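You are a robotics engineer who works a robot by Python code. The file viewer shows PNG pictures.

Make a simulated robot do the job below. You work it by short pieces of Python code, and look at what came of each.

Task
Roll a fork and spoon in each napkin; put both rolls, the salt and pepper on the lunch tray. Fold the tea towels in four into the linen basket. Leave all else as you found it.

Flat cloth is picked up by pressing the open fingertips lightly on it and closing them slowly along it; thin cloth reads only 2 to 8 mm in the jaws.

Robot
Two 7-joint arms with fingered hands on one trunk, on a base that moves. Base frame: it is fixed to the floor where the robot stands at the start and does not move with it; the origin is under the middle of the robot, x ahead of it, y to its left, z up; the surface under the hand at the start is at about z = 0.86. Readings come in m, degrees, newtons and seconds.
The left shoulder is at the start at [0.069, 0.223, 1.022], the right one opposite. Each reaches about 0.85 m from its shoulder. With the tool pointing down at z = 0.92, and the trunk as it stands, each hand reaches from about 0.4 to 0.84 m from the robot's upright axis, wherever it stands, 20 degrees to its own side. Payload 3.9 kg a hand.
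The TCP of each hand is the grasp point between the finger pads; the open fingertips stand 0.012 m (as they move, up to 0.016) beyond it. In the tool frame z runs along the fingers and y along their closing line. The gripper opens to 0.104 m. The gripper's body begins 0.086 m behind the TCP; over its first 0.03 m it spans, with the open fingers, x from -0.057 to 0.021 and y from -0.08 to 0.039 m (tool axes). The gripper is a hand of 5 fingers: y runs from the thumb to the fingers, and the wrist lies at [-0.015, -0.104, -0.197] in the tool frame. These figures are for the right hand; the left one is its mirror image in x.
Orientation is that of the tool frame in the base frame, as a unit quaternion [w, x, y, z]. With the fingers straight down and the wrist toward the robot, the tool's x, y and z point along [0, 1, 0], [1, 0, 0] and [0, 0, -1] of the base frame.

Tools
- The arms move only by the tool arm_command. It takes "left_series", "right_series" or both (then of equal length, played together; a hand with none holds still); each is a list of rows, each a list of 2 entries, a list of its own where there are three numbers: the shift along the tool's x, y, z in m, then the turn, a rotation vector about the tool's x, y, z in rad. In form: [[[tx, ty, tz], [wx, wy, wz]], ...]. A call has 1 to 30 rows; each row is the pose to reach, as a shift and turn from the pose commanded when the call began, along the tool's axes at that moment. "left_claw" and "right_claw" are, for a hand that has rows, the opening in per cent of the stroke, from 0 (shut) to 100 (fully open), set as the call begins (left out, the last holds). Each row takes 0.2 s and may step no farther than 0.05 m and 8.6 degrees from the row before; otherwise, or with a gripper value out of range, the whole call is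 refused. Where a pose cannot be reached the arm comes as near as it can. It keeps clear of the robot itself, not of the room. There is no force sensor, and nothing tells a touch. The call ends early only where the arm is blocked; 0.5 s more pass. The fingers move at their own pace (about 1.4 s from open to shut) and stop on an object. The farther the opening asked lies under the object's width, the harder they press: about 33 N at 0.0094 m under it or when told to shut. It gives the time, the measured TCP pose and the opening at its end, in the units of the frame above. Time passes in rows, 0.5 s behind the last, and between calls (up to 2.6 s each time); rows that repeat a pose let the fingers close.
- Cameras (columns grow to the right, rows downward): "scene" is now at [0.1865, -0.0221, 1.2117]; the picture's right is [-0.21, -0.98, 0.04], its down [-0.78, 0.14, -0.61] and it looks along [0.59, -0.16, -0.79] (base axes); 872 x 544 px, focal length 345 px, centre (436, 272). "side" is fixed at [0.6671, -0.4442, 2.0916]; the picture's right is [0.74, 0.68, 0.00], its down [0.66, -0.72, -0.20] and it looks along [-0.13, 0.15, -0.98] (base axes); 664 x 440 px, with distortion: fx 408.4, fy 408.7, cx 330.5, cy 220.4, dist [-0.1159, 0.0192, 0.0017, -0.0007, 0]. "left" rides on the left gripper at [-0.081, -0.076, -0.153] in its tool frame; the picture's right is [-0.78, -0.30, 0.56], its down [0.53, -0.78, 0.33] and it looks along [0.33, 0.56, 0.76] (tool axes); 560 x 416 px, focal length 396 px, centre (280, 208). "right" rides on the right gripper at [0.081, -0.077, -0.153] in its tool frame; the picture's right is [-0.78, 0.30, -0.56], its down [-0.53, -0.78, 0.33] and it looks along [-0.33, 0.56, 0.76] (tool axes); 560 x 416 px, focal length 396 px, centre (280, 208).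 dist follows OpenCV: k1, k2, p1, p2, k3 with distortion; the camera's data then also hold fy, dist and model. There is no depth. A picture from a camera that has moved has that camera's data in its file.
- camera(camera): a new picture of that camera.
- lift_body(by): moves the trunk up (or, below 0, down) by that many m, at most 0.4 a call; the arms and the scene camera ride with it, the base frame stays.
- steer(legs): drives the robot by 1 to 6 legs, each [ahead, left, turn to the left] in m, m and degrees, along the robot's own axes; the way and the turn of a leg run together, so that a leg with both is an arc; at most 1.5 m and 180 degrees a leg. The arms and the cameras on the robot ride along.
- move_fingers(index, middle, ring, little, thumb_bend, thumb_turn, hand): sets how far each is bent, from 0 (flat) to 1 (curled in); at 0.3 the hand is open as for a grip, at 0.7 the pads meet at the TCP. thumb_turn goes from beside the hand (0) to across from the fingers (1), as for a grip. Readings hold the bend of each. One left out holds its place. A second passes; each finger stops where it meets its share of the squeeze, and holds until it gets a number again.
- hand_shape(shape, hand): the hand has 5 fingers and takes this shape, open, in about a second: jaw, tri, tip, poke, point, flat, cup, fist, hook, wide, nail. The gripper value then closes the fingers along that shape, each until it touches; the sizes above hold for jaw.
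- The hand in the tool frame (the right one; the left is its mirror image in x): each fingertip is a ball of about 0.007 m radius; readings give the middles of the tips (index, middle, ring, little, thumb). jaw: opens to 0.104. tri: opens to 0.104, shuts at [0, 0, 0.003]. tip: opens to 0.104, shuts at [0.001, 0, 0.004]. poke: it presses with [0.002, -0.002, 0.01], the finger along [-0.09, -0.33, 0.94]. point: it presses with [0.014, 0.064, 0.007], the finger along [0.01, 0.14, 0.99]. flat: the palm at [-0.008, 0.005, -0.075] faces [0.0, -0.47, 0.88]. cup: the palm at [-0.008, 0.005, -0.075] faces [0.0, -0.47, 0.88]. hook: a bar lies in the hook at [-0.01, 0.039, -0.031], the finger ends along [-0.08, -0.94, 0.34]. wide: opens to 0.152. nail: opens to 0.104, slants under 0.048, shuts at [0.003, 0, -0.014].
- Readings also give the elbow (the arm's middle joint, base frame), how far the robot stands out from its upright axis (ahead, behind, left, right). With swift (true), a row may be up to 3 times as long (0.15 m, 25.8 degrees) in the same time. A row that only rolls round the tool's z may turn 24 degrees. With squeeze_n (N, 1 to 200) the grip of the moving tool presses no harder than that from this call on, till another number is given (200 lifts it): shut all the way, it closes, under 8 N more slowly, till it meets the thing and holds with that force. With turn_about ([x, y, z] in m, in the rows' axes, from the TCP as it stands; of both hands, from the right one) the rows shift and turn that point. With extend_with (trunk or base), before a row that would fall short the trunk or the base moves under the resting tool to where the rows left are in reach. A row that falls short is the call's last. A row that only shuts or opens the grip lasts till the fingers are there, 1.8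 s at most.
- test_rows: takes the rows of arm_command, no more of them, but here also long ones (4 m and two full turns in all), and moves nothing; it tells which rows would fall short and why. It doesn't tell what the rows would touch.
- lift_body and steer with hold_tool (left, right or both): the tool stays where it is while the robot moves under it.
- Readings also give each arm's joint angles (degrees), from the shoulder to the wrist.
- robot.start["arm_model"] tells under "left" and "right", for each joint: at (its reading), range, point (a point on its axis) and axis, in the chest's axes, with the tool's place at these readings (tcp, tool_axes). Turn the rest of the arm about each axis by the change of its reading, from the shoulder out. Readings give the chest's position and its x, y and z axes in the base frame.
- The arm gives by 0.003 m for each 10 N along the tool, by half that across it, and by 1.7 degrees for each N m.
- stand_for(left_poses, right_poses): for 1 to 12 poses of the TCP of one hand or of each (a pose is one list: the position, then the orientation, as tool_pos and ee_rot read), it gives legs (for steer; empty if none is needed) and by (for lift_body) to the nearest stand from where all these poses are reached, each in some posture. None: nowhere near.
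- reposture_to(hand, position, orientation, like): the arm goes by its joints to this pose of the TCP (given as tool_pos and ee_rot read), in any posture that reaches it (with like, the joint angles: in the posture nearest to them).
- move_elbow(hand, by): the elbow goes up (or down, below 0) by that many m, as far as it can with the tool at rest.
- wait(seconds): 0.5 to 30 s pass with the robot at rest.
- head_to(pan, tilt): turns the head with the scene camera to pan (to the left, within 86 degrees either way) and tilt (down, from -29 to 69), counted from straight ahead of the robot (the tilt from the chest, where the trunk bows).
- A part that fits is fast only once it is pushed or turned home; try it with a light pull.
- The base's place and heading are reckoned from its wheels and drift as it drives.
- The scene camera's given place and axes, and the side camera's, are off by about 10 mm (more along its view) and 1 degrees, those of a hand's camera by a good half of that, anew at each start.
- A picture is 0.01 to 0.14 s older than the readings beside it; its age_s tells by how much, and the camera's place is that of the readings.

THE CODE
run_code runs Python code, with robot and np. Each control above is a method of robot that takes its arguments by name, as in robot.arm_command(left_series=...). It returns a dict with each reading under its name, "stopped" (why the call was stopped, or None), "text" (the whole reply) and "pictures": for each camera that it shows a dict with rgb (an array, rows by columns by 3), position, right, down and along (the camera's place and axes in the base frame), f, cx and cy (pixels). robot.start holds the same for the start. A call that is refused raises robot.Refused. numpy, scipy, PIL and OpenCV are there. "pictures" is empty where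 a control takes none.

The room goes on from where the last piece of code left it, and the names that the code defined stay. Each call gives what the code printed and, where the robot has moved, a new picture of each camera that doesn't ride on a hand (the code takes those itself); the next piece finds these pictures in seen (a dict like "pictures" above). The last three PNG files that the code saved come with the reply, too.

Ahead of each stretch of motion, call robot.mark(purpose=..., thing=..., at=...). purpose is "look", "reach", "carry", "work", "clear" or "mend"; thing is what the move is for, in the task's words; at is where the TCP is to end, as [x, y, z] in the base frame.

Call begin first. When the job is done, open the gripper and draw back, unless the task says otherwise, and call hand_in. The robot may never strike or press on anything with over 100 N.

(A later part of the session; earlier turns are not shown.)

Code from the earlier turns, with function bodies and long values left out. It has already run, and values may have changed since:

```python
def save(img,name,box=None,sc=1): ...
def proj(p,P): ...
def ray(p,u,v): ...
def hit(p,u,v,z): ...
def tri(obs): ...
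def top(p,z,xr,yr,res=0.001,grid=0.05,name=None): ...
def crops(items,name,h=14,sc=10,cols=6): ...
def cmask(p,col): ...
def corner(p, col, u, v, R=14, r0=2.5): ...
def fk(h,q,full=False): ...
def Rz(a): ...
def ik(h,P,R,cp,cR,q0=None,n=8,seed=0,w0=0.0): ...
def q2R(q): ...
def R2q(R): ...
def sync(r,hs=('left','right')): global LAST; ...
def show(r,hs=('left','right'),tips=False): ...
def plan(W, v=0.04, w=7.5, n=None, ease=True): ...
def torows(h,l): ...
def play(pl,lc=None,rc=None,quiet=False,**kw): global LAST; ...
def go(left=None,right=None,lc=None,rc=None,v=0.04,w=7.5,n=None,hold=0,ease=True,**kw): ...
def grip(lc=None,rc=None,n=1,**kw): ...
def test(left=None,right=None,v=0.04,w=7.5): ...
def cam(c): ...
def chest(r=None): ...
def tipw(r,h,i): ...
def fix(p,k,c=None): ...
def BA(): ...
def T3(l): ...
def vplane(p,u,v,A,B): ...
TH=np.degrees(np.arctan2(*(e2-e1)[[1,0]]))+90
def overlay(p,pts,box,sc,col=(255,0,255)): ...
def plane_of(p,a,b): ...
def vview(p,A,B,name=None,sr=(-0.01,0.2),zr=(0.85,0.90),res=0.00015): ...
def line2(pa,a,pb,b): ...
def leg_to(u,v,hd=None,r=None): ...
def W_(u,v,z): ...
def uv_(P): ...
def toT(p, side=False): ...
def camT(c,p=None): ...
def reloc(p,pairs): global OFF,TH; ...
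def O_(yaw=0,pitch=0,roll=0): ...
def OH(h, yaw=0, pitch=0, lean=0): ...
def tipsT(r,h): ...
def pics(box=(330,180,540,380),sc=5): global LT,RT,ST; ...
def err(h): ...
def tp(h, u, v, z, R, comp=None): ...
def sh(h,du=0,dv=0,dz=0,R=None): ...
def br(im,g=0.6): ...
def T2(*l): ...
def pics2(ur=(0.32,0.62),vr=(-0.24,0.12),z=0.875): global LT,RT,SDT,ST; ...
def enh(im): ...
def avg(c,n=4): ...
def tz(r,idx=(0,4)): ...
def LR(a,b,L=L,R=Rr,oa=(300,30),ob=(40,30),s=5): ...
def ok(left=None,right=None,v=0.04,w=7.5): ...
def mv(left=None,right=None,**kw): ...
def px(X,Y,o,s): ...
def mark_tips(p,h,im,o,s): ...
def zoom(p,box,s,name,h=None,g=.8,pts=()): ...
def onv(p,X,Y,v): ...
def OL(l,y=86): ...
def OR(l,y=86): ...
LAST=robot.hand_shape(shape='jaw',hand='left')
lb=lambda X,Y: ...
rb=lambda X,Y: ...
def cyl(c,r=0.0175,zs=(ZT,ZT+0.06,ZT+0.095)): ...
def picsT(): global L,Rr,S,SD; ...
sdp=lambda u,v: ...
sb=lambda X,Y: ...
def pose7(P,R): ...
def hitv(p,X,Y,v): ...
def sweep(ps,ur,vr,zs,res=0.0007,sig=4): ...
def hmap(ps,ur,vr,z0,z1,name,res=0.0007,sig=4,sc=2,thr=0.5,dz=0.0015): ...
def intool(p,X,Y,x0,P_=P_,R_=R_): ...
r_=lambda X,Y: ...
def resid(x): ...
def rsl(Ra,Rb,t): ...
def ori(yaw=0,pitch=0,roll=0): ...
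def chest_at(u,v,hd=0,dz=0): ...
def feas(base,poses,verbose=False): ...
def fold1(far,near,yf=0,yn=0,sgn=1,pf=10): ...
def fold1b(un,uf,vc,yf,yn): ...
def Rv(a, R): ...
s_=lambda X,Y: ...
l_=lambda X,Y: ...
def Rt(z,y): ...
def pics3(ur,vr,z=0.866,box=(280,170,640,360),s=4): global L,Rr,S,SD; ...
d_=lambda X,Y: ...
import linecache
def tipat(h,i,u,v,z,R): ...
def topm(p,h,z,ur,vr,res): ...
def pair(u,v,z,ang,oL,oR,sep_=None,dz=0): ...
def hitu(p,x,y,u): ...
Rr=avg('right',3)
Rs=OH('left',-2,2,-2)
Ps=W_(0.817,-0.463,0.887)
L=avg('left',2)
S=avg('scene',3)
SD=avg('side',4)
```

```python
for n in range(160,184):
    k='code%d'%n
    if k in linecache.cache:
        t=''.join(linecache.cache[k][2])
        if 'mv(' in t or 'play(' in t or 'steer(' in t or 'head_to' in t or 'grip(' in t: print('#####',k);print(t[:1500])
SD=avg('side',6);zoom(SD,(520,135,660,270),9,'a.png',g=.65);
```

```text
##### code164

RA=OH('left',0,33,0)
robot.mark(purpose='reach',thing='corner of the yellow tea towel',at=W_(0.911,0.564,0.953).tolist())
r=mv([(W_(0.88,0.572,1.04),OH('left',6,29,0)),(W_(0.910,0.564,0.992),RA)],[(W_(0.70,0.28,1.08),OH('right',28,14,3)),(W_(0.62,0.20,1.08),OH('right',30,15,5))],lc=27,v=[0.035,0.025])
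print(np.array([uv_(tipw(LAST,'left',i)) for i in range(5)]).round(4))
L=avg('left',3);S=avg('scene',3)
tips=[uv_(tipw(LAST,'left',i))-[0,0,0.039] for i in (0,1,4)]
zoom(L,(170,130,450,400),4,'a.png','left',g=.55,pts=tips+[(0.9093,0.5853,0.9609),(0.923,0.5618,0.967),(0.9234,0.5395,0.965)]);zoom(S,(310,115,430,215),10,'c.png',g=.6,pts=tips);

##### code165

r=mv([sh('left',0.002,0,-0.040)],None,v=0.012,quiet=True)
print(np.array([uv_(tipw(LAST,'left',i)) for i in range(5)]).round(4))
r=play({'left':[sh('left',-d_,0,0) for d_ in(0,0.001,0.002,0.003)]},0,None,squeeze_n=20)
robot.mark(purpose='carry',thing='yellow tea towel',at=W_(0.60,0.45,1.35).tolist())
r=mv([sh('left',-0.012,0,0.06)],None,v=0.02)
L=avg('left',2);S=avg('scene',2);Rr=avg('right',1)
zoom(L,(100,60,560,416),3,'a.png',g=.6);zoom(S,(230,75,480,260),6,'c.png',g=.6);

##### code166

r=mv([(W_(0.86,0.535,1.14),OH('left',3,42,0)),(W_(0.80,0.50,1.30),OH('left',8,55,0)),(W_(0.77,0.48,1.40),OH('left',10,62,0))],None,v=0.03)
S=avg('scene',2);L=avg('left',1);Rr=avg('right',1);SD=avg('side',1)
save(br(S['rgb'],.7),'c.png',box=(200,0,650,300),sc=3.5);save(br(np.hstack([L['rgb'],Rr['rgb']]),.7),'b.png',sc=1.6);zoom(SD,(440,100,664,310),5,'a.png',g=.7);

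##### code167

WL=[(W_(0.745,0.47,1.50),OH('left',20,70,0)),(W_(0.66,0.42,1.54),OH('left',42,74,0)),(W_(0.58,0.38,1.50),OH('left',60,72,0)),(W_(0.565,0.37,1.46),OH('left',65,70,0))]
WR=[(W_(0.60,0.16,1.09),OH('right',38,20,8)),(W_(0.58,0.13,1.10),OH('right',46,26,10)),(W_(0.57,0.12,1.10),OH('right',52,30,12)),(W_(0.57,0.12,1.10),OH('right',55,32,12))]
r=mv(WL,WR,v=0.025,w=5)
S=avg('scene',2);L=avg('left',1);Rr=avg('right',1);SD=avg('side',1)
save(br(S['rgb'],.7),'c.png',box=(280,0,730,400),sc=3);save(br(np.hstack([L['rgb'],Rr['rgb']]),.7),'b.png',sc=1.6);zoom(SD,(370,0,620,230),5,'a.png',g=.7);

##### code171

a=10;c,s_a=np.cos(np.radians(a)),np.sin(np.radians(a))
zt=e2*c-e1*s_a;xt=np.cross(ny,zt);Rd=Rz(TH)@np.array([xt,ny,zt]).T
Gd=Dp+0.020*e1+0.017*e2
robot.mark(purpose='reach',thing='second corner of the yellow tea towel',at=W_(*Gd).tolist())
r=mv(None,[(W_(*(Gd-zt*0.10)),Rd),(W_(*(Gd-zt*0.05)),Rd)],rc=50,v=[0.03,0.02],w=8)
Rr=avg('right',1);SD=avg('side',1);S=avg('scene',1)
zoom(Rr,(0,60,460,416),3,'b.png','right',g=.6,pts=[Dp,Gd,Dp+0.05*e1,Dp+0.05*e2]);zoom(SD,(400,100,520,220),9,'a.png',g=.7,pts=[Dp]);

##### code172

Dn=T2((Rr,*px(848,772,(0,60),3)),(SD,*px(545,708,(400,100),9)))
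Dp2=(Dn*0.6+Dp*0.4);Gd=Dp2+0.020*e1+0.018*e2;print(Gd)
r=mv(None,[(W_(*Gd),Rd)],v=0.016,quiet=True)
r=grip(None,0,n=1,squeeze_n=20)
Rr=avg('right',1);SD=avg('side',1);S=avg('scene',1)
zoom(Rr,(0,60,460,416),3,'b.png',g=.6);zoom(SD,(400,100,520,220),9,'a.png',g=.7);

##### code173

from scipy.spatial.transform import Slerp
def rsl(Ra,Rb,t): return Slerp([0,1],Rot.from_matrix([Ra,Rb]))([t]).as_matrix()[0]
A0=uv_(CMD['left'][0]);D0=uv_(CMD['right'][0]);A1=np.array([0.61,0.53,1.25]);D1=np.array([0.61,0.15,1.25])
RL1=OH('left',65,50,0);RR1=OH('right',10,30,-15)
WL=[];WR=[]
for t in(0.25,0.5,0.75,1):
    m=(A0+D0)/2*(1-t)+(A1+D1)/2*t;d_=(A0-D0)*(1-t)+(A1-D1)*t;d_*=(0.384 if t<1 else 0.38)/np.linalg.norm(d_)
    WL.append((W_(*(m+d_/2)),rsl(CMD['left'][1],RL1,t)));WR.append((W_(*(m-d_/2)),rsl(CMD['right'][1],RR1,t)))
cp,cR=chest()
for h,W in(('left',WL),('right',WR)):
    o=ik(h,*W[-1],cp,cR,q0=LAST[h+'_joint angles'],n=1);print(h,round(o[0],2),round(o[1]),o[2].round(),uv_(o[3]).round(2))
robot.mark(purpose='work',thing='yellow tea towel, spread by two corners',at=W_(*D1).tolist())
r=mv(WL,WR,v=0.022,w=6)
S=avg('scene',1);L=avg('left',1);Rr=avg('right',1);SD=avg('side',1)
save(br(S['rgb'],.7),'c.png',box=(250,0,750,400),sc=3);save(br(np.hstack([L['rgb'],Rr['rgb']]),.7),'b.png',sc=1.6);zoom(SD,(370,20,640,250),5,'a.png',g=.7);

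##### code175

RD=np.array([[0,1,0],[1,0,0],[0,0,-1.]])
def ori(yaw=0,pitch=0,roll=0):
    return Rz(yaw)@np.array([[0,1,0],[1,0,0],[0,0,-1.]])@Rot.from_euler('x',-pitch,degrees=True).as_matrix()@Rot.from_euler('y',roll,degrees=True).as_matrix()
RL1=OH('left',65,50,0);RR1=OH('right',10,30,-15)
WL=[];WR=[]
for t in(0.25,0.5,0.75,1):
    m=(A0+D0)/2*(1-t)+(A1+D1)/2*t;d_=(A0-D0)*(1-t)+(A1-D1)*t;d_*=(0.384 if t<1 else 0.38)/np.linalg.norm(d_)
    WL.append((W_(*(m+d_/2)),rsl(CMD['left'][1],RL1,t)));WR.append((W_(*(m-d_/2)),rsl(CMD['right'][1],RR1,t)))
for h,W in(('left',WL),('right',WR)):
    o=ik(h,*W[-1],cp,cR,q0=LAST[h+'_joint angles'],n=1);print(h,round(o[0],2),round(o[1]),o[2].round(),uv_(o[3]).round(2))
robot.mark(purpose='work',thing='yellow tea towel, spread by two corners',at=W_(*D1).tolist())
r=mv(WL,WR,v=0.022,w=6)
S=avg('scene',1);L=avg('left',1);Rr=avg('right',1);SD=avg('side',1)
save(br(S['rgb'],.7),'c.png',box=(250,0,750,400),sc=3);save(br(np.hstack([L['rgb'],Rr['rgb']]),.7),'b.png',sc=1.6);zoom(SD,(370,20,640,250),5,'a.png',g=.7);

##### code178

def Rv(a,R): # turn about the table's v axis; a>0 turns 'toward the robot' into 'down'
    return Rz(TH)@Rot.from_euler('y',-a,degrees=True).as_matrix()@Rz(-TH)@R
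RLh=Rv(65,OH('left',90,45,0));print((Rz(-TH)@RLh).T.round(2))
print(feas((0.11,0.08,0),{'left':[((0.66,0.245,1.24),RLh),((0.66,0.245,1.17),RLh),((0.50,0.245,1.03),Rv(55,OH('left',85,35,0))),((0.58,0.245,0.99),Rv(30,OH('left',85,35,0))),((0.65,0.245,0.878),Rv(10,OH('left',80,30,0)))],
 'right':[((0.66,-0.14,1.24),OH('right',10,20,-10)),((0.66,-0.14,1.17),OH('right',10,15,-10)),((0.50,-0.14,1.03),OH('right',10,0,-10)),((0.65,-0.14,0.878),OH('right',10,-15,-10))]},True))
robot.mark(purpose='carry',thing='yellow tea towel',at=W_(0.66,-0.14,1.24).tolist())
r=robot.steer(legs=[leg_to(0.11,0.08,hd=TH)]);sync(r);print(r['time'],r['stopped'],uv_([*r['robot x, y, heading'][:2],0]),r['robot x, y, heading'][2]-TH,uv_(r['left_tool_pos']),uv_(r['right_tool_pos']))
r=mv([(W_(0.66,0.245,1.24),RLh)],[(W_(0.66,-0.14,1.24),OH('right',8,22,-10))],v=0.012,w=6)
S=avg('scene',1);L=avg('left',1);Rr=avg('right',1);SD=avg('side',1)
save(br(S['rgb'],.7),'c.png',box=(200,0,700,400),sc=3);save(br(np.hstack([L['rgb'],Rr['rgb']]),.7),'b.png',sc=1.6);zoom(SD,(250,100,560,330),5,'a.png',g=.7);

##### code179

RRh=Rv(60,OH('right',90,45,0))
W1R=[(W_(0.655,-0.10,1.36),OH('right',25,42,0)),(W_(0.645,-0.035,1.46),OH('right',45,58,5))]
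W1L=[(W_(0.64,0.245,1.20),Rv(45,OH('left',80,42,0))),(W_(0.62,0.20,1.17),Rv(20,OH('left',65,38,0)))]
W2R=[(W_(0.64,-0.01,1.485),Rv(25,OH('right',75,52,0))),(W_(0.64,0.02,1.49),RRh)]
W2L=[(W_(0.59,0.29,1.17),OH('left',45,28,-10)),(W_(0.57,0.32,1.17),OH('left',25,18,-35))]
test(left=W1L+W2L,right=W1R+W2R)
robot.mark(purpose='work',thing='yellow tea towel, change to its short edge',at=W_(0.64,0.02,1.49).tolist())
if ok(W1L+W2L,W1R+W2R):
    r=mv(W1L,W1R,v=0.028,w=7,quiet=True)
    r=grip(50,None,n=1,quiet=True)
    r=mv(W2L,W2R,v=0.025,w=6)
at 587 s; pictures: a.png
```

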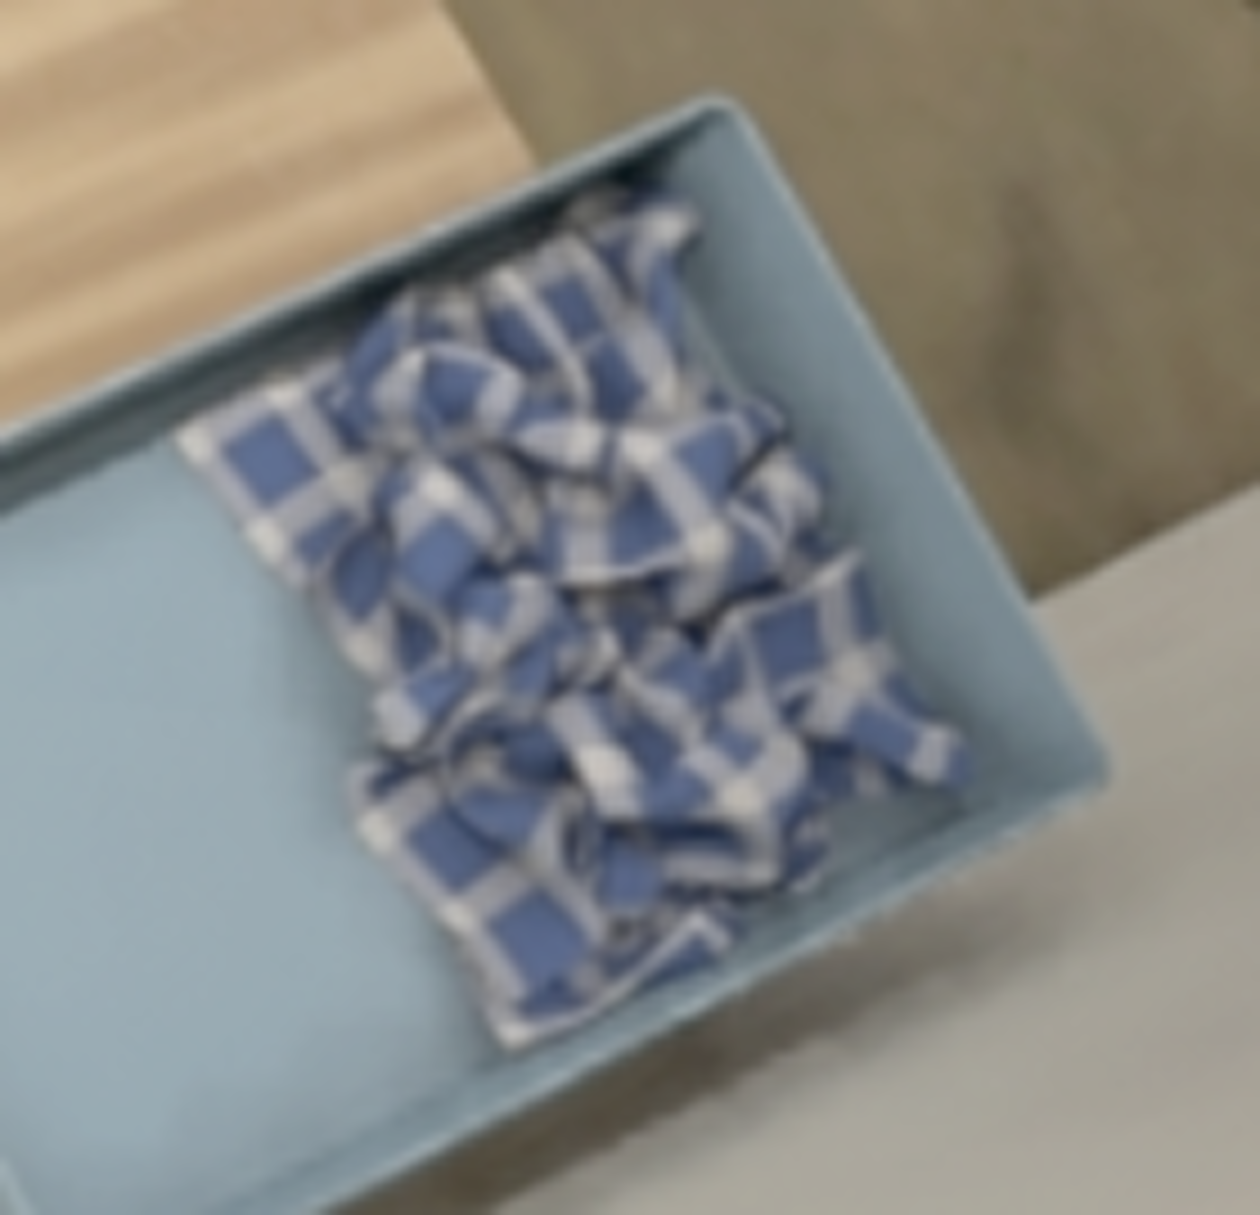

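```python
robot.mark(purpose='reach',thing='blue tea towel',at=W_(0.73,0.53,1.06).tolist())
r=robot.steer(legs=[leg_to(0.155,0.43,hd=TH)]);sync(r);print(r['time'],r['stopped'],uv_([*r['robot x, y, heading'][:2],0]),r['robot x, y, heading'][2]-TH,uv_(r['left_tool_pos']),uv_(r['right_tool_pos']))
L=avg('left',3);S=avg('scene',4);SD=avg('side',3);Rr=avg('right',2)
save(br(np.hstack([L['rgb'],Rr['rgb']]),.6),'b.png',sc=1.6);zoom(S,(230,110,470,250),6,'c.png',g=.6);
```

```text
591.7 None [0.15497606 0.44510771 0.        ] 0.7639942898741978 [0.73296005 0.53804971 1.0601    ] [0.73720646 0.18839843 1.0502    ]
at 592 s; pictures: scene, side, b.png, c.png
```

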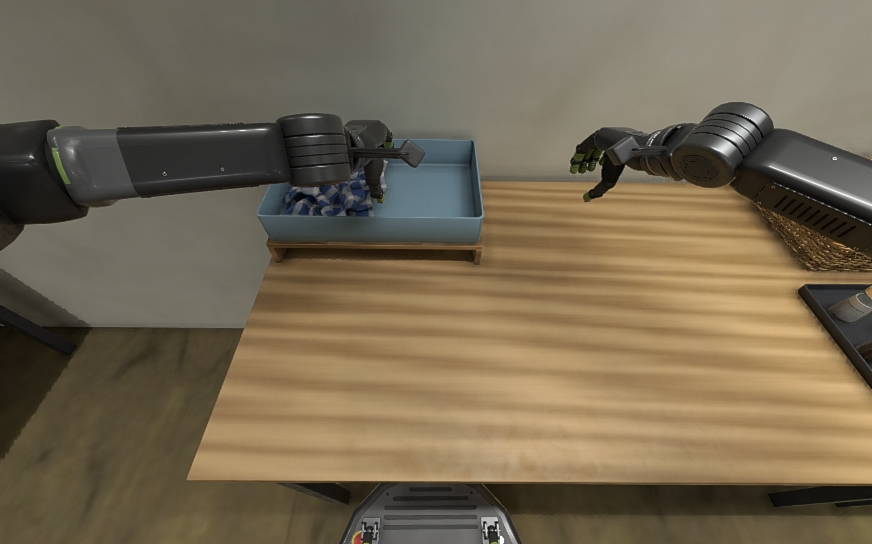

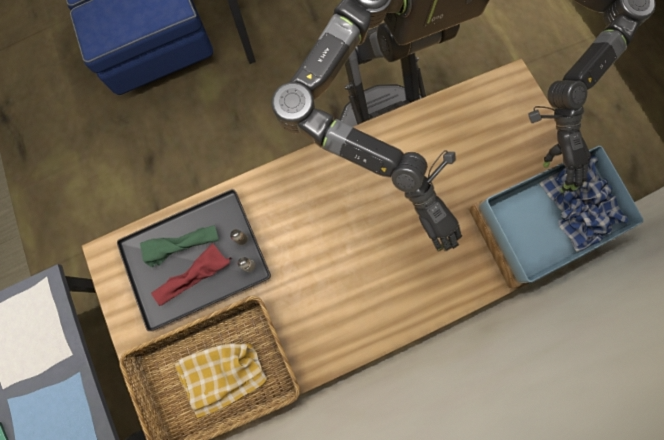

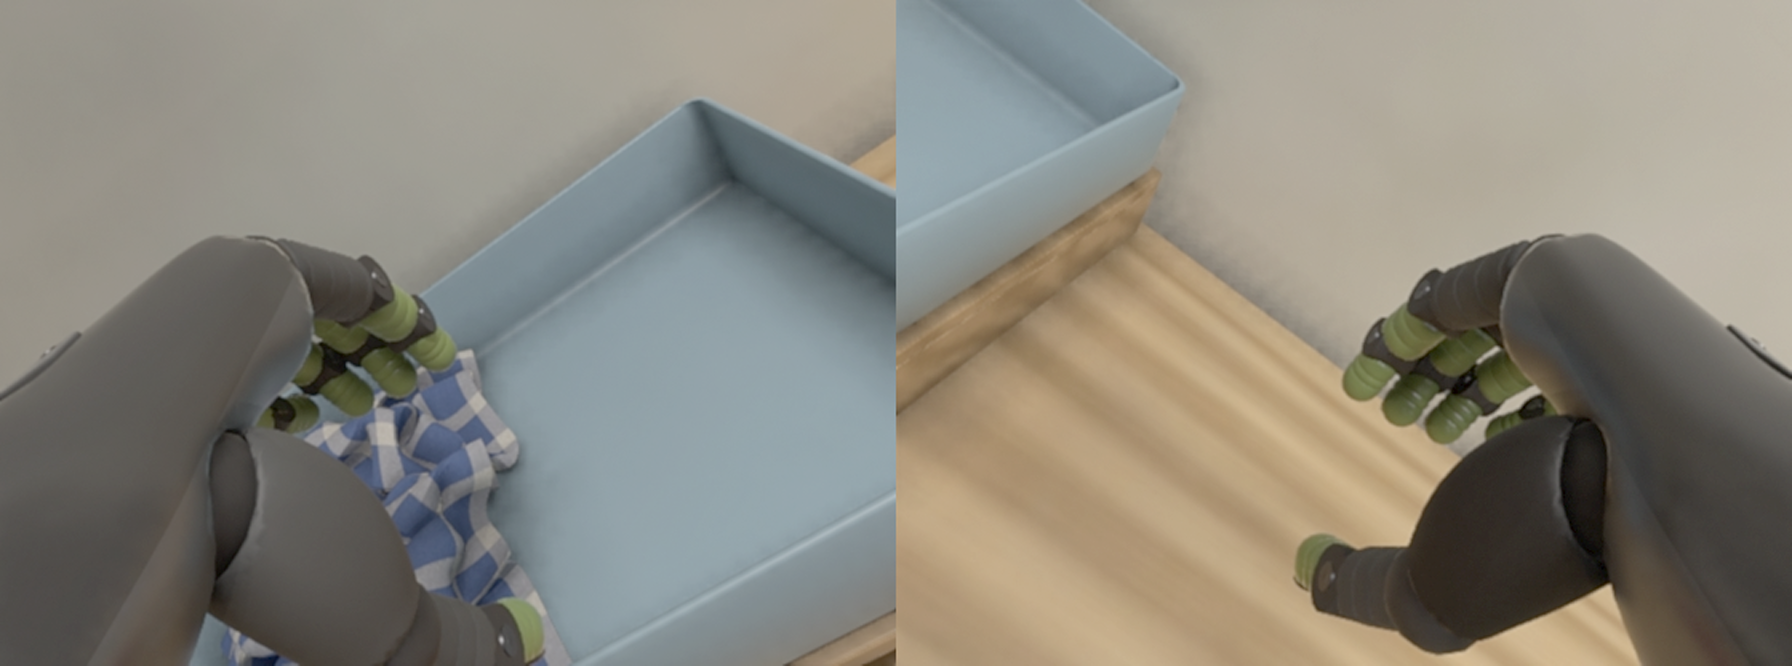

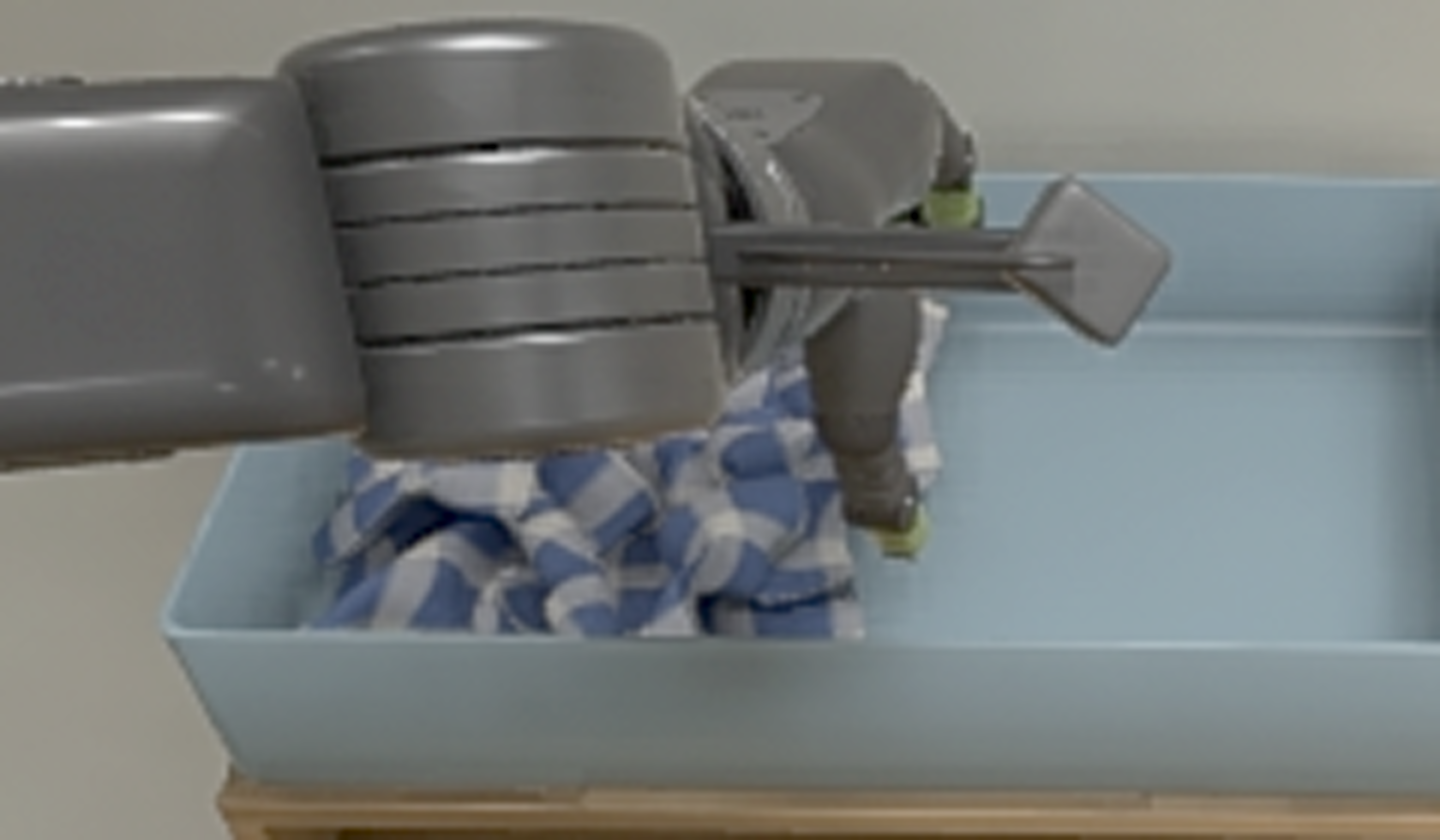

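```python
SD=avg('side',6);L=avg('left',4)
zoom(L,(220,180,380,340),7,'b.png',g=.55);zoom(SD,(540,195,620,265),14,'a.png',g=.6);zoom(S,(360,150,410,200),18,'c.png',g=.55);
cF=T2((L,472/1.6,350/1.6),(S,*px(948,305,(230,110),6)),(SD,*px(510,1045,(520,135),9)))
print(hit(L,733/1.6,180/1.6,0.929).round(3),hit(L,480/1.6,347/1.6,0.929).round(3),hit(L,698/1.6,100/1.6,0.99).round(3),hit(L,430/1.6,290/1.6,0.99).round(3))
```

```text
[0.9428 0.5585 0.9468] [[-1.5, -1.8], [-1.1, 0.2], [-1.2, 0.2]]
[0.957 0.36  0.929] [0.961 0.557 0.929] [0.96 0.36 0.99] [0.96  0.557 0.99 ]
at 592 s; pictures: b.png, a.png, c.png
```

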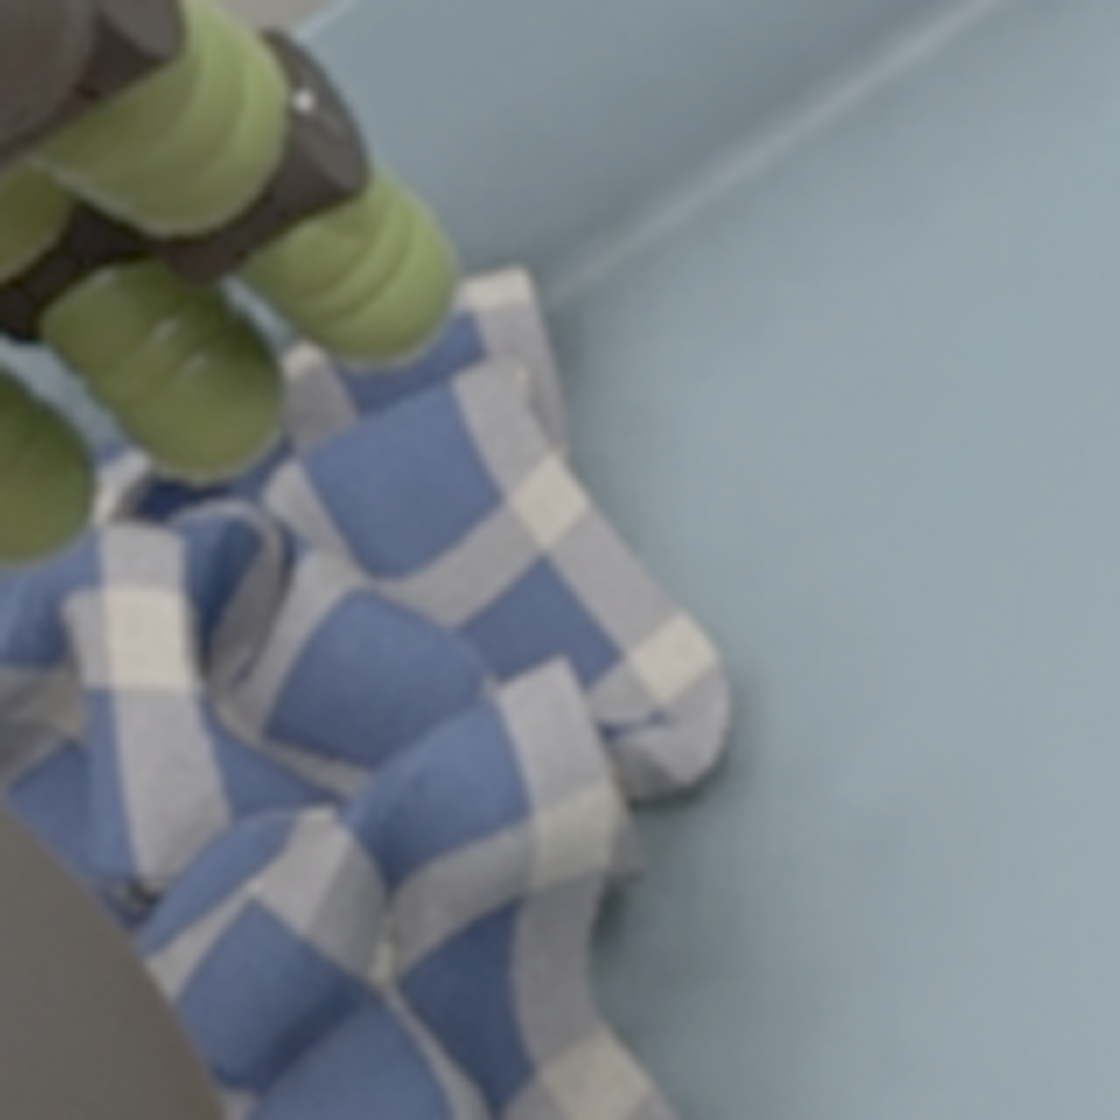

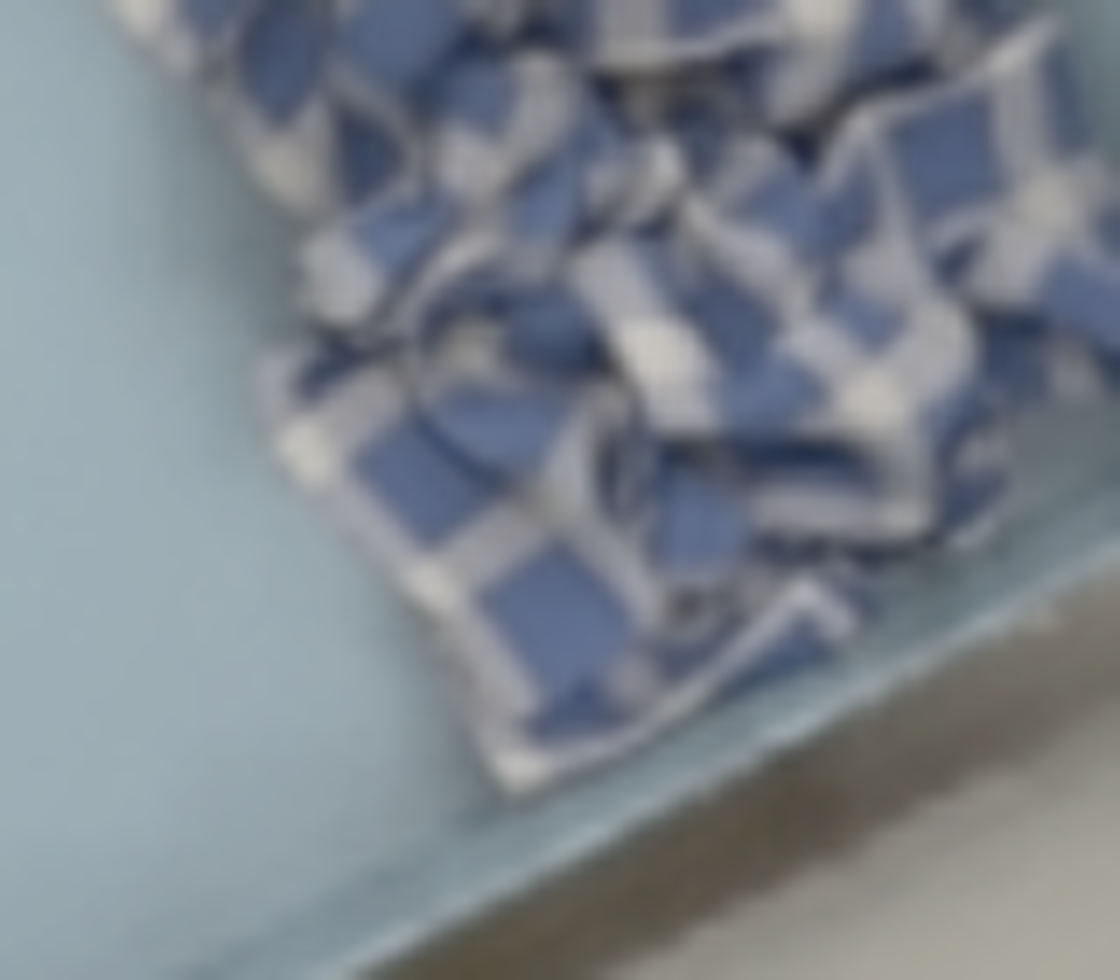

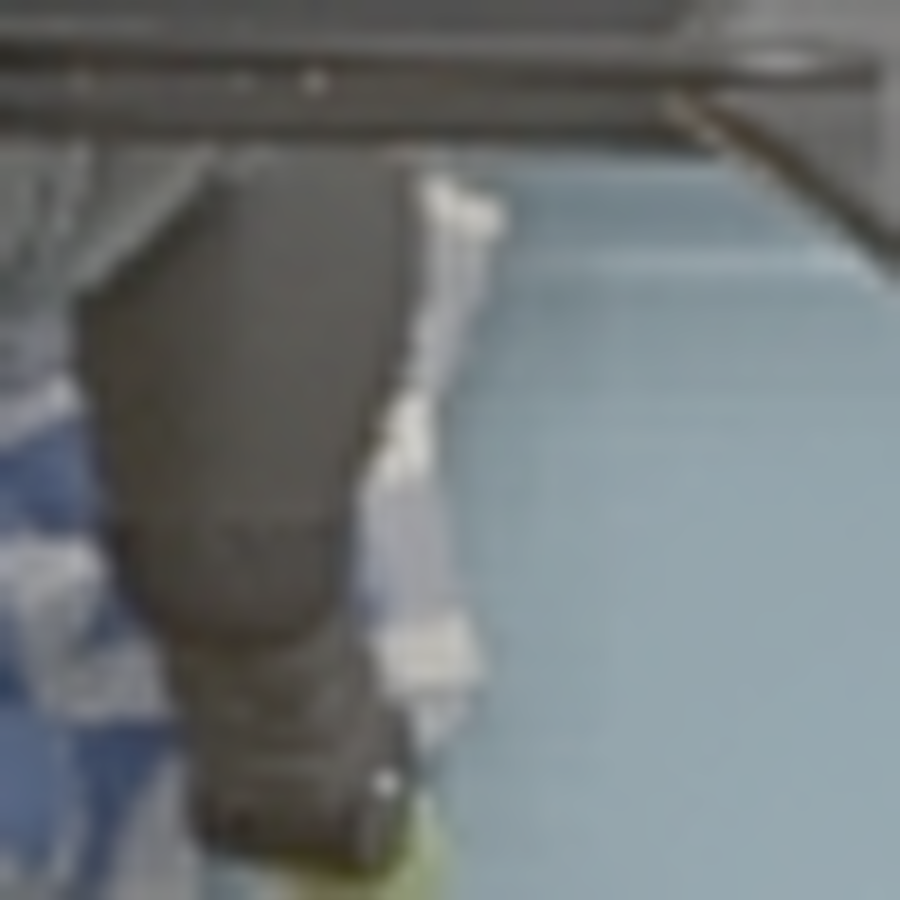

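```python
for n,a,b in(('x1',(548,503),(430,590)),('x2',(668,657),(300,450)),('humpR',(490,365),(505,700)),('humpL',(290,465),(650,620)),('cor',(505,288),(520,770)),('sq',(400,480),(560,620))):
    print(n,end=' ');T2((L,*px(*a,(220,180),7)),(SD,*px(*b,(540,195),14)))
RA=OH('left',0,28,0)
robot.mark(purpose='reach',thing='far right corner of the blue tea towel',at=W_(0.915,0.578,0.95).tolist())
r=mv([(W_(0.85,0.565,1.04),OH('left',2,25,-1)),(W_(0.912,0.576,0.992),RA)],None,lc=27,v=[0.035,0.022])
print(np.array([uv_(tipw(LAST,'left',i)) for i in range(5)]).round(4))
L2=avg('left',3);S=avg('scene',3)
tips=[uv_(tipw(LAST,'left',i))-[0,0,0.042] for i in (0,1,4)]
zoom(L2,(170,130,450,400),4,'a.png','left',g=.55,pts=tips);zoom(S,(310,115,430,215),10,'c.png',g=.6,pts=tips);
```

```text
x1 [0.9008 0.5696 0.9399] [[-0.9, 0.0], [-0.3, 0.1]]
x2 [0.863  0.5603 0.9382] [[0.2, 0.0], [0.1, -0.0]]
humpR [0.9274 0.5693 0.9458] [[-0.9, 0.0], [-0.4, 0.1]]
humpL [0.9256 0.6027 0.953 ] [[-1.8, 0.1], [-0.6, 0.2]]
cor [0.9413 0.5636 0.9463] [[-1.6, 0.0], [-0.6, 0.1]]
sq [0.918  0.5893 0.945 ] [[-1.6, 0.1], [-0.6, 0.2]]
t 593.9 stopped None
  left pos [1.0638, 0.1725, 0.9929] err mm [-0.2 -0.4  0.9] rot err 0.2 w 0.0283 bend [0.59, 0.59, 0.59, 0.59, 0.59, 1.0] q [80.6, 16.4, -98.3, 52.2, 22.6, -35.2, 79.2] elb [0.7296, 0.5012, 1.1957]
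[[0.9329 0.5701 0.9996]
 [0.9319 0.5858 0.9984]
 [0.9319 0.604  1.0032]
 [0.9276 0.6187 1.0147]
 [0.8937 0.5755 0.9796]]
at 594 s; pictures: scene, side, a.png, c.png
```

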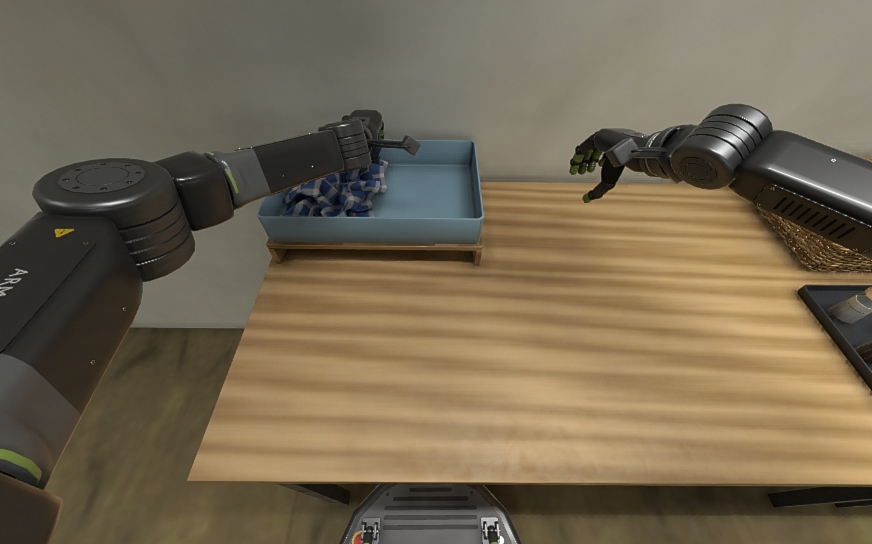

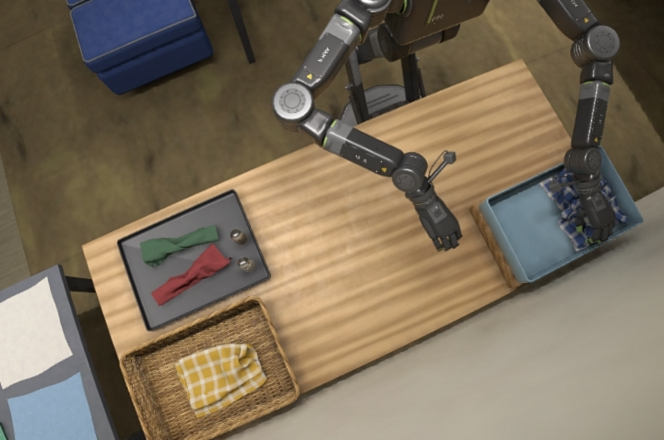

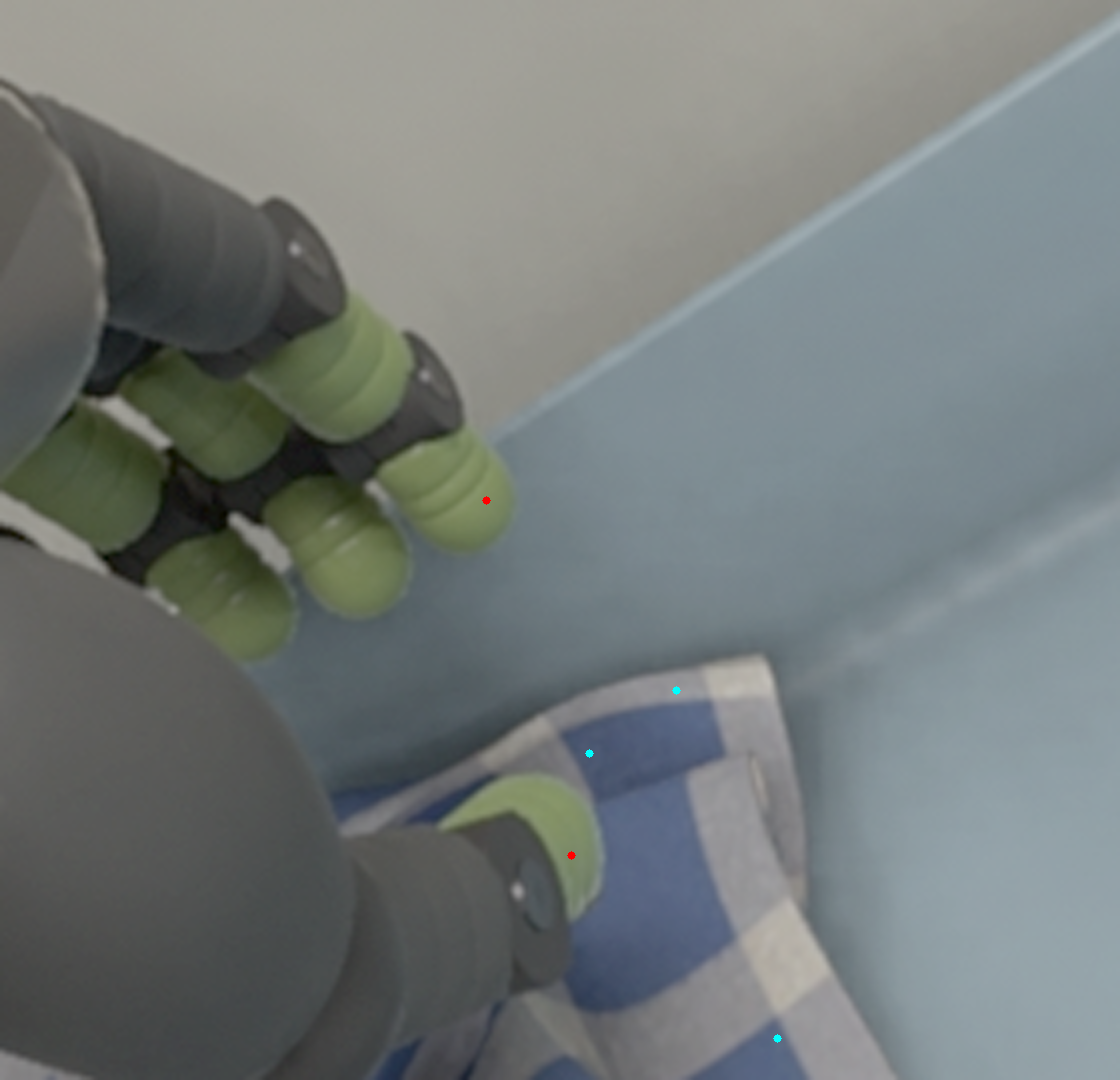

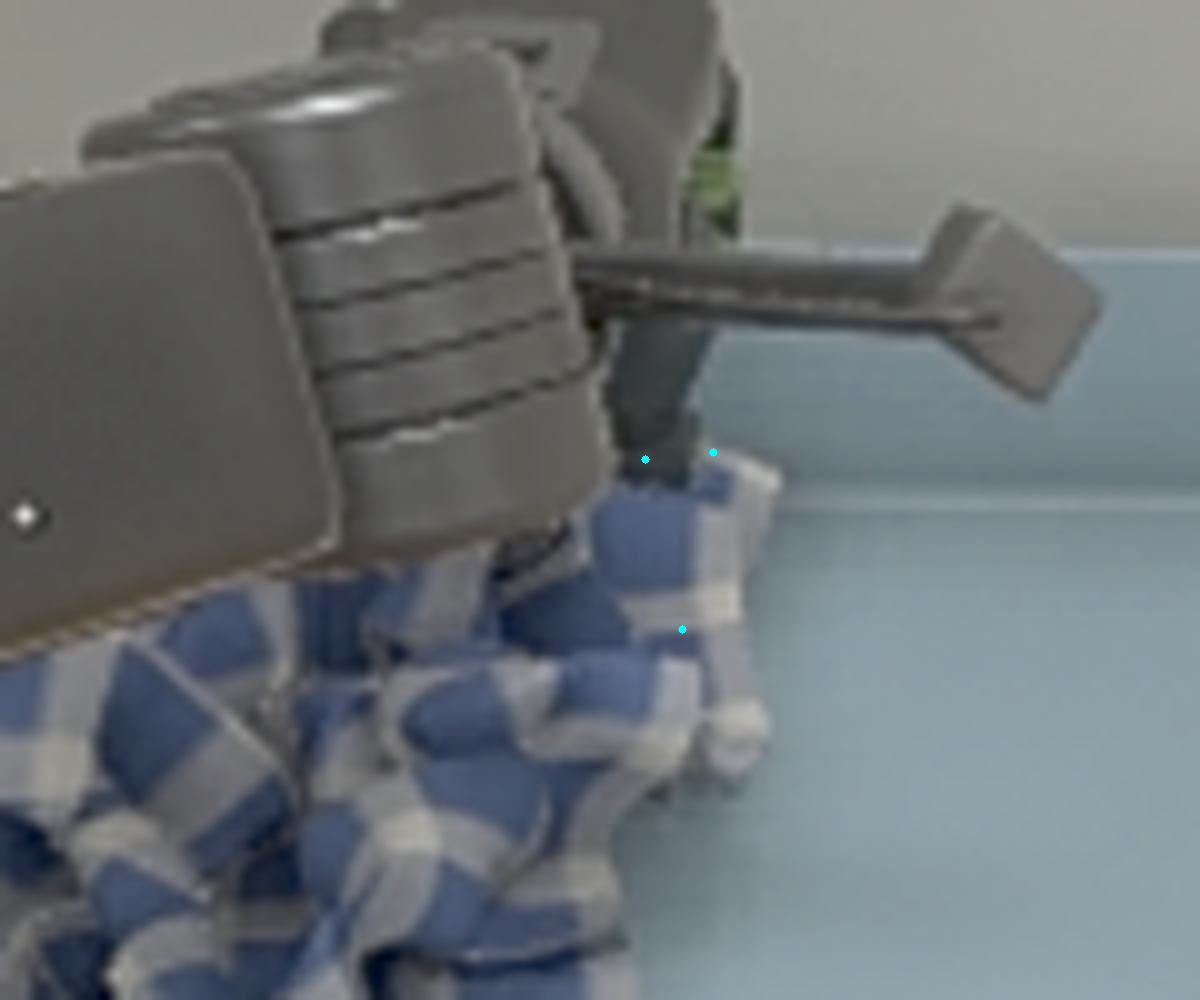

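```python
for n,a,b in(('cor',(525,272),(767,655)),('e2',(300,355),(520,742)),('humpR',(455,378),(688,775)),('x1',(548,503),(782,958))):
    print(n,end=' ');T2((L,*px(*a,(220,180),7)),(L2,*px(*b,(170,130),4)))
RA=OH('left',0,21,0)
r=mv([(W_(0.913,0.580,0.968),OH('left',0,23,0)),(W_(0.913,0.580,0.9475),RA)],None,lc=31,v=[0.012,0.009],quiet=True)
print((Rz(-TH)@err('left')).round(4),np.array([uv_(tipw(LAST,'left',i)) for i in range(5)]).round(4))
L2=avg('left',2);zoom(L2,(170,130,450,400),4,'a.png','left',g=.55);
```

```text
cor [0.941  0.5591 0.9468] [[-1.2, -0.1], [2.3, 0.4]]
e2 [0.9272 0.5888 0.9672] [[-0.8, -0.4], [1.5, 0.8]]
humpR [0.9265 0.5743 0.9483] [[-1.0, -0.2], [1.9, 0.5]]
x1 [0.9    0.5697 0.9409] [[-1.3, -0.0], [2.8, 0.4]]
[ 0.0007 -0.0011  0.0002] [[0.937  0.5721 0.9526]
 [0.9366 0.5903 0.9521]
 [0.9362 0.6063 0.9568]
 [0.933  0.6216 0.9678]
 [0.8925 0.5803 0.9358]]
at 595 s; pictures: scene, side, a.png
```

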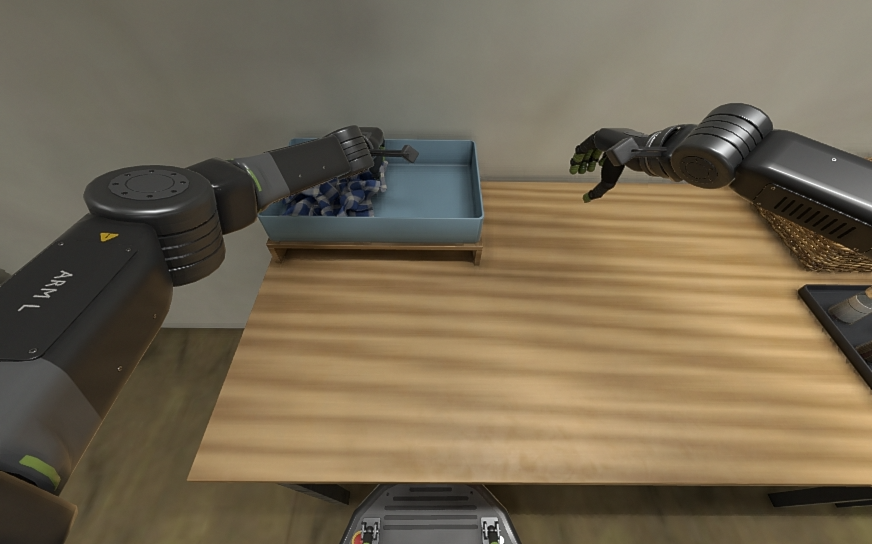

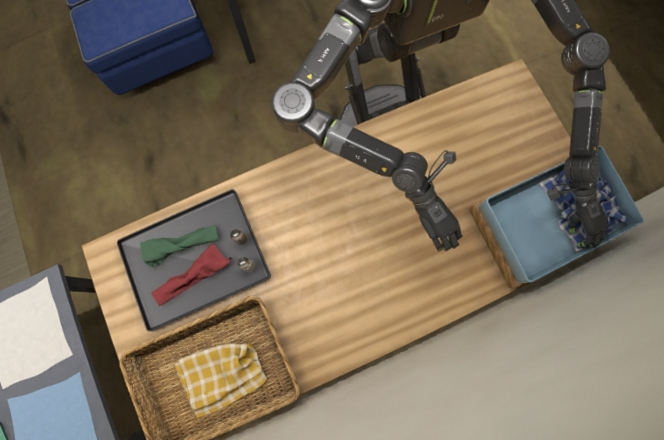

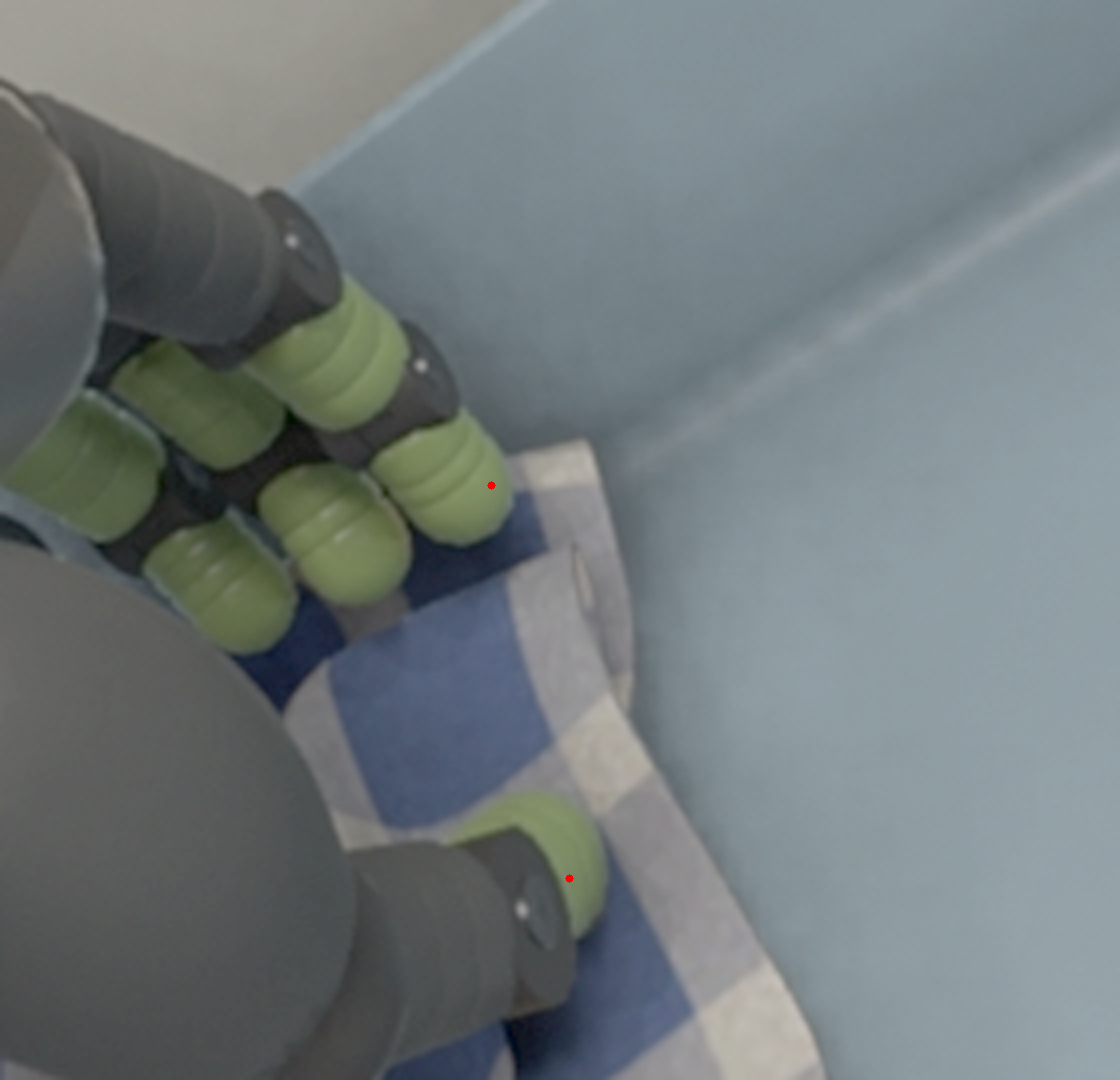

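```python
r=play({'left':[sh('left',a_,0,b_) for a_,b_ in((0,-.002),(-.001,-.004),(-.002,-.006),(-.002,-.007),(-.002,-.007))]},0,None,squeeze_n=20)
print(np.array([uv_(tipw(LAST,'left',i)) for i in (0,1,4)]).round(4))
L2=avg('left',1);zoom(L2,(170,130,450,400),4,'a.png',g=.55);
robot.mark(purpose='carry',thing='blue tea towel',at=W_(0.76,0.48,1.45).tolist())
r=mv([sh('left',-0.012,-0.004,0.065,OH('left',0,27,0))],None,v=0.018)
L=avg('left',2);S=avg('scene',2)
zoom(L,(100,60,560,416),3,'b.png',g=.6);zoom(S,(230,75,480,260),6,'c.png',g=.6);
```

```text
t 596.8 stopped None
  left pos [1.0655, 0.1771, 0.9407] err mm [0.9 0.1 0.2] rot err 0.1 w 0.0001 bend [0.7, 0.71, 0.71, 0.71, 0.69, 1.0] q [78.5, 11.4, -101.6, 40.6, 36.6, -29.8, 68.9] elb [0.7231, 0.4739, 1.1802]
[[0.9141 0.575  0.9375]
 [0.9158 0.5921 0.9379]
 [0.9046 0.5815 0.9353]]
t 598.4 stopped None
  left pos [1.0515, 0.1765, 1.0078] err mm [-0.5 -1.6  2.3] rot err 0.3 w 0.0001 bend [0.69, 0.71, 0.71, 0.71, 0.7, 1.0] q [84.0, 19.0, -100.8, 59.0, 25.2, -38.9, 80.4] elb [0.7366, 0.5159, 1.2083]
at 599 s; pictures: scene, side, a.png, b.png, c.png
```

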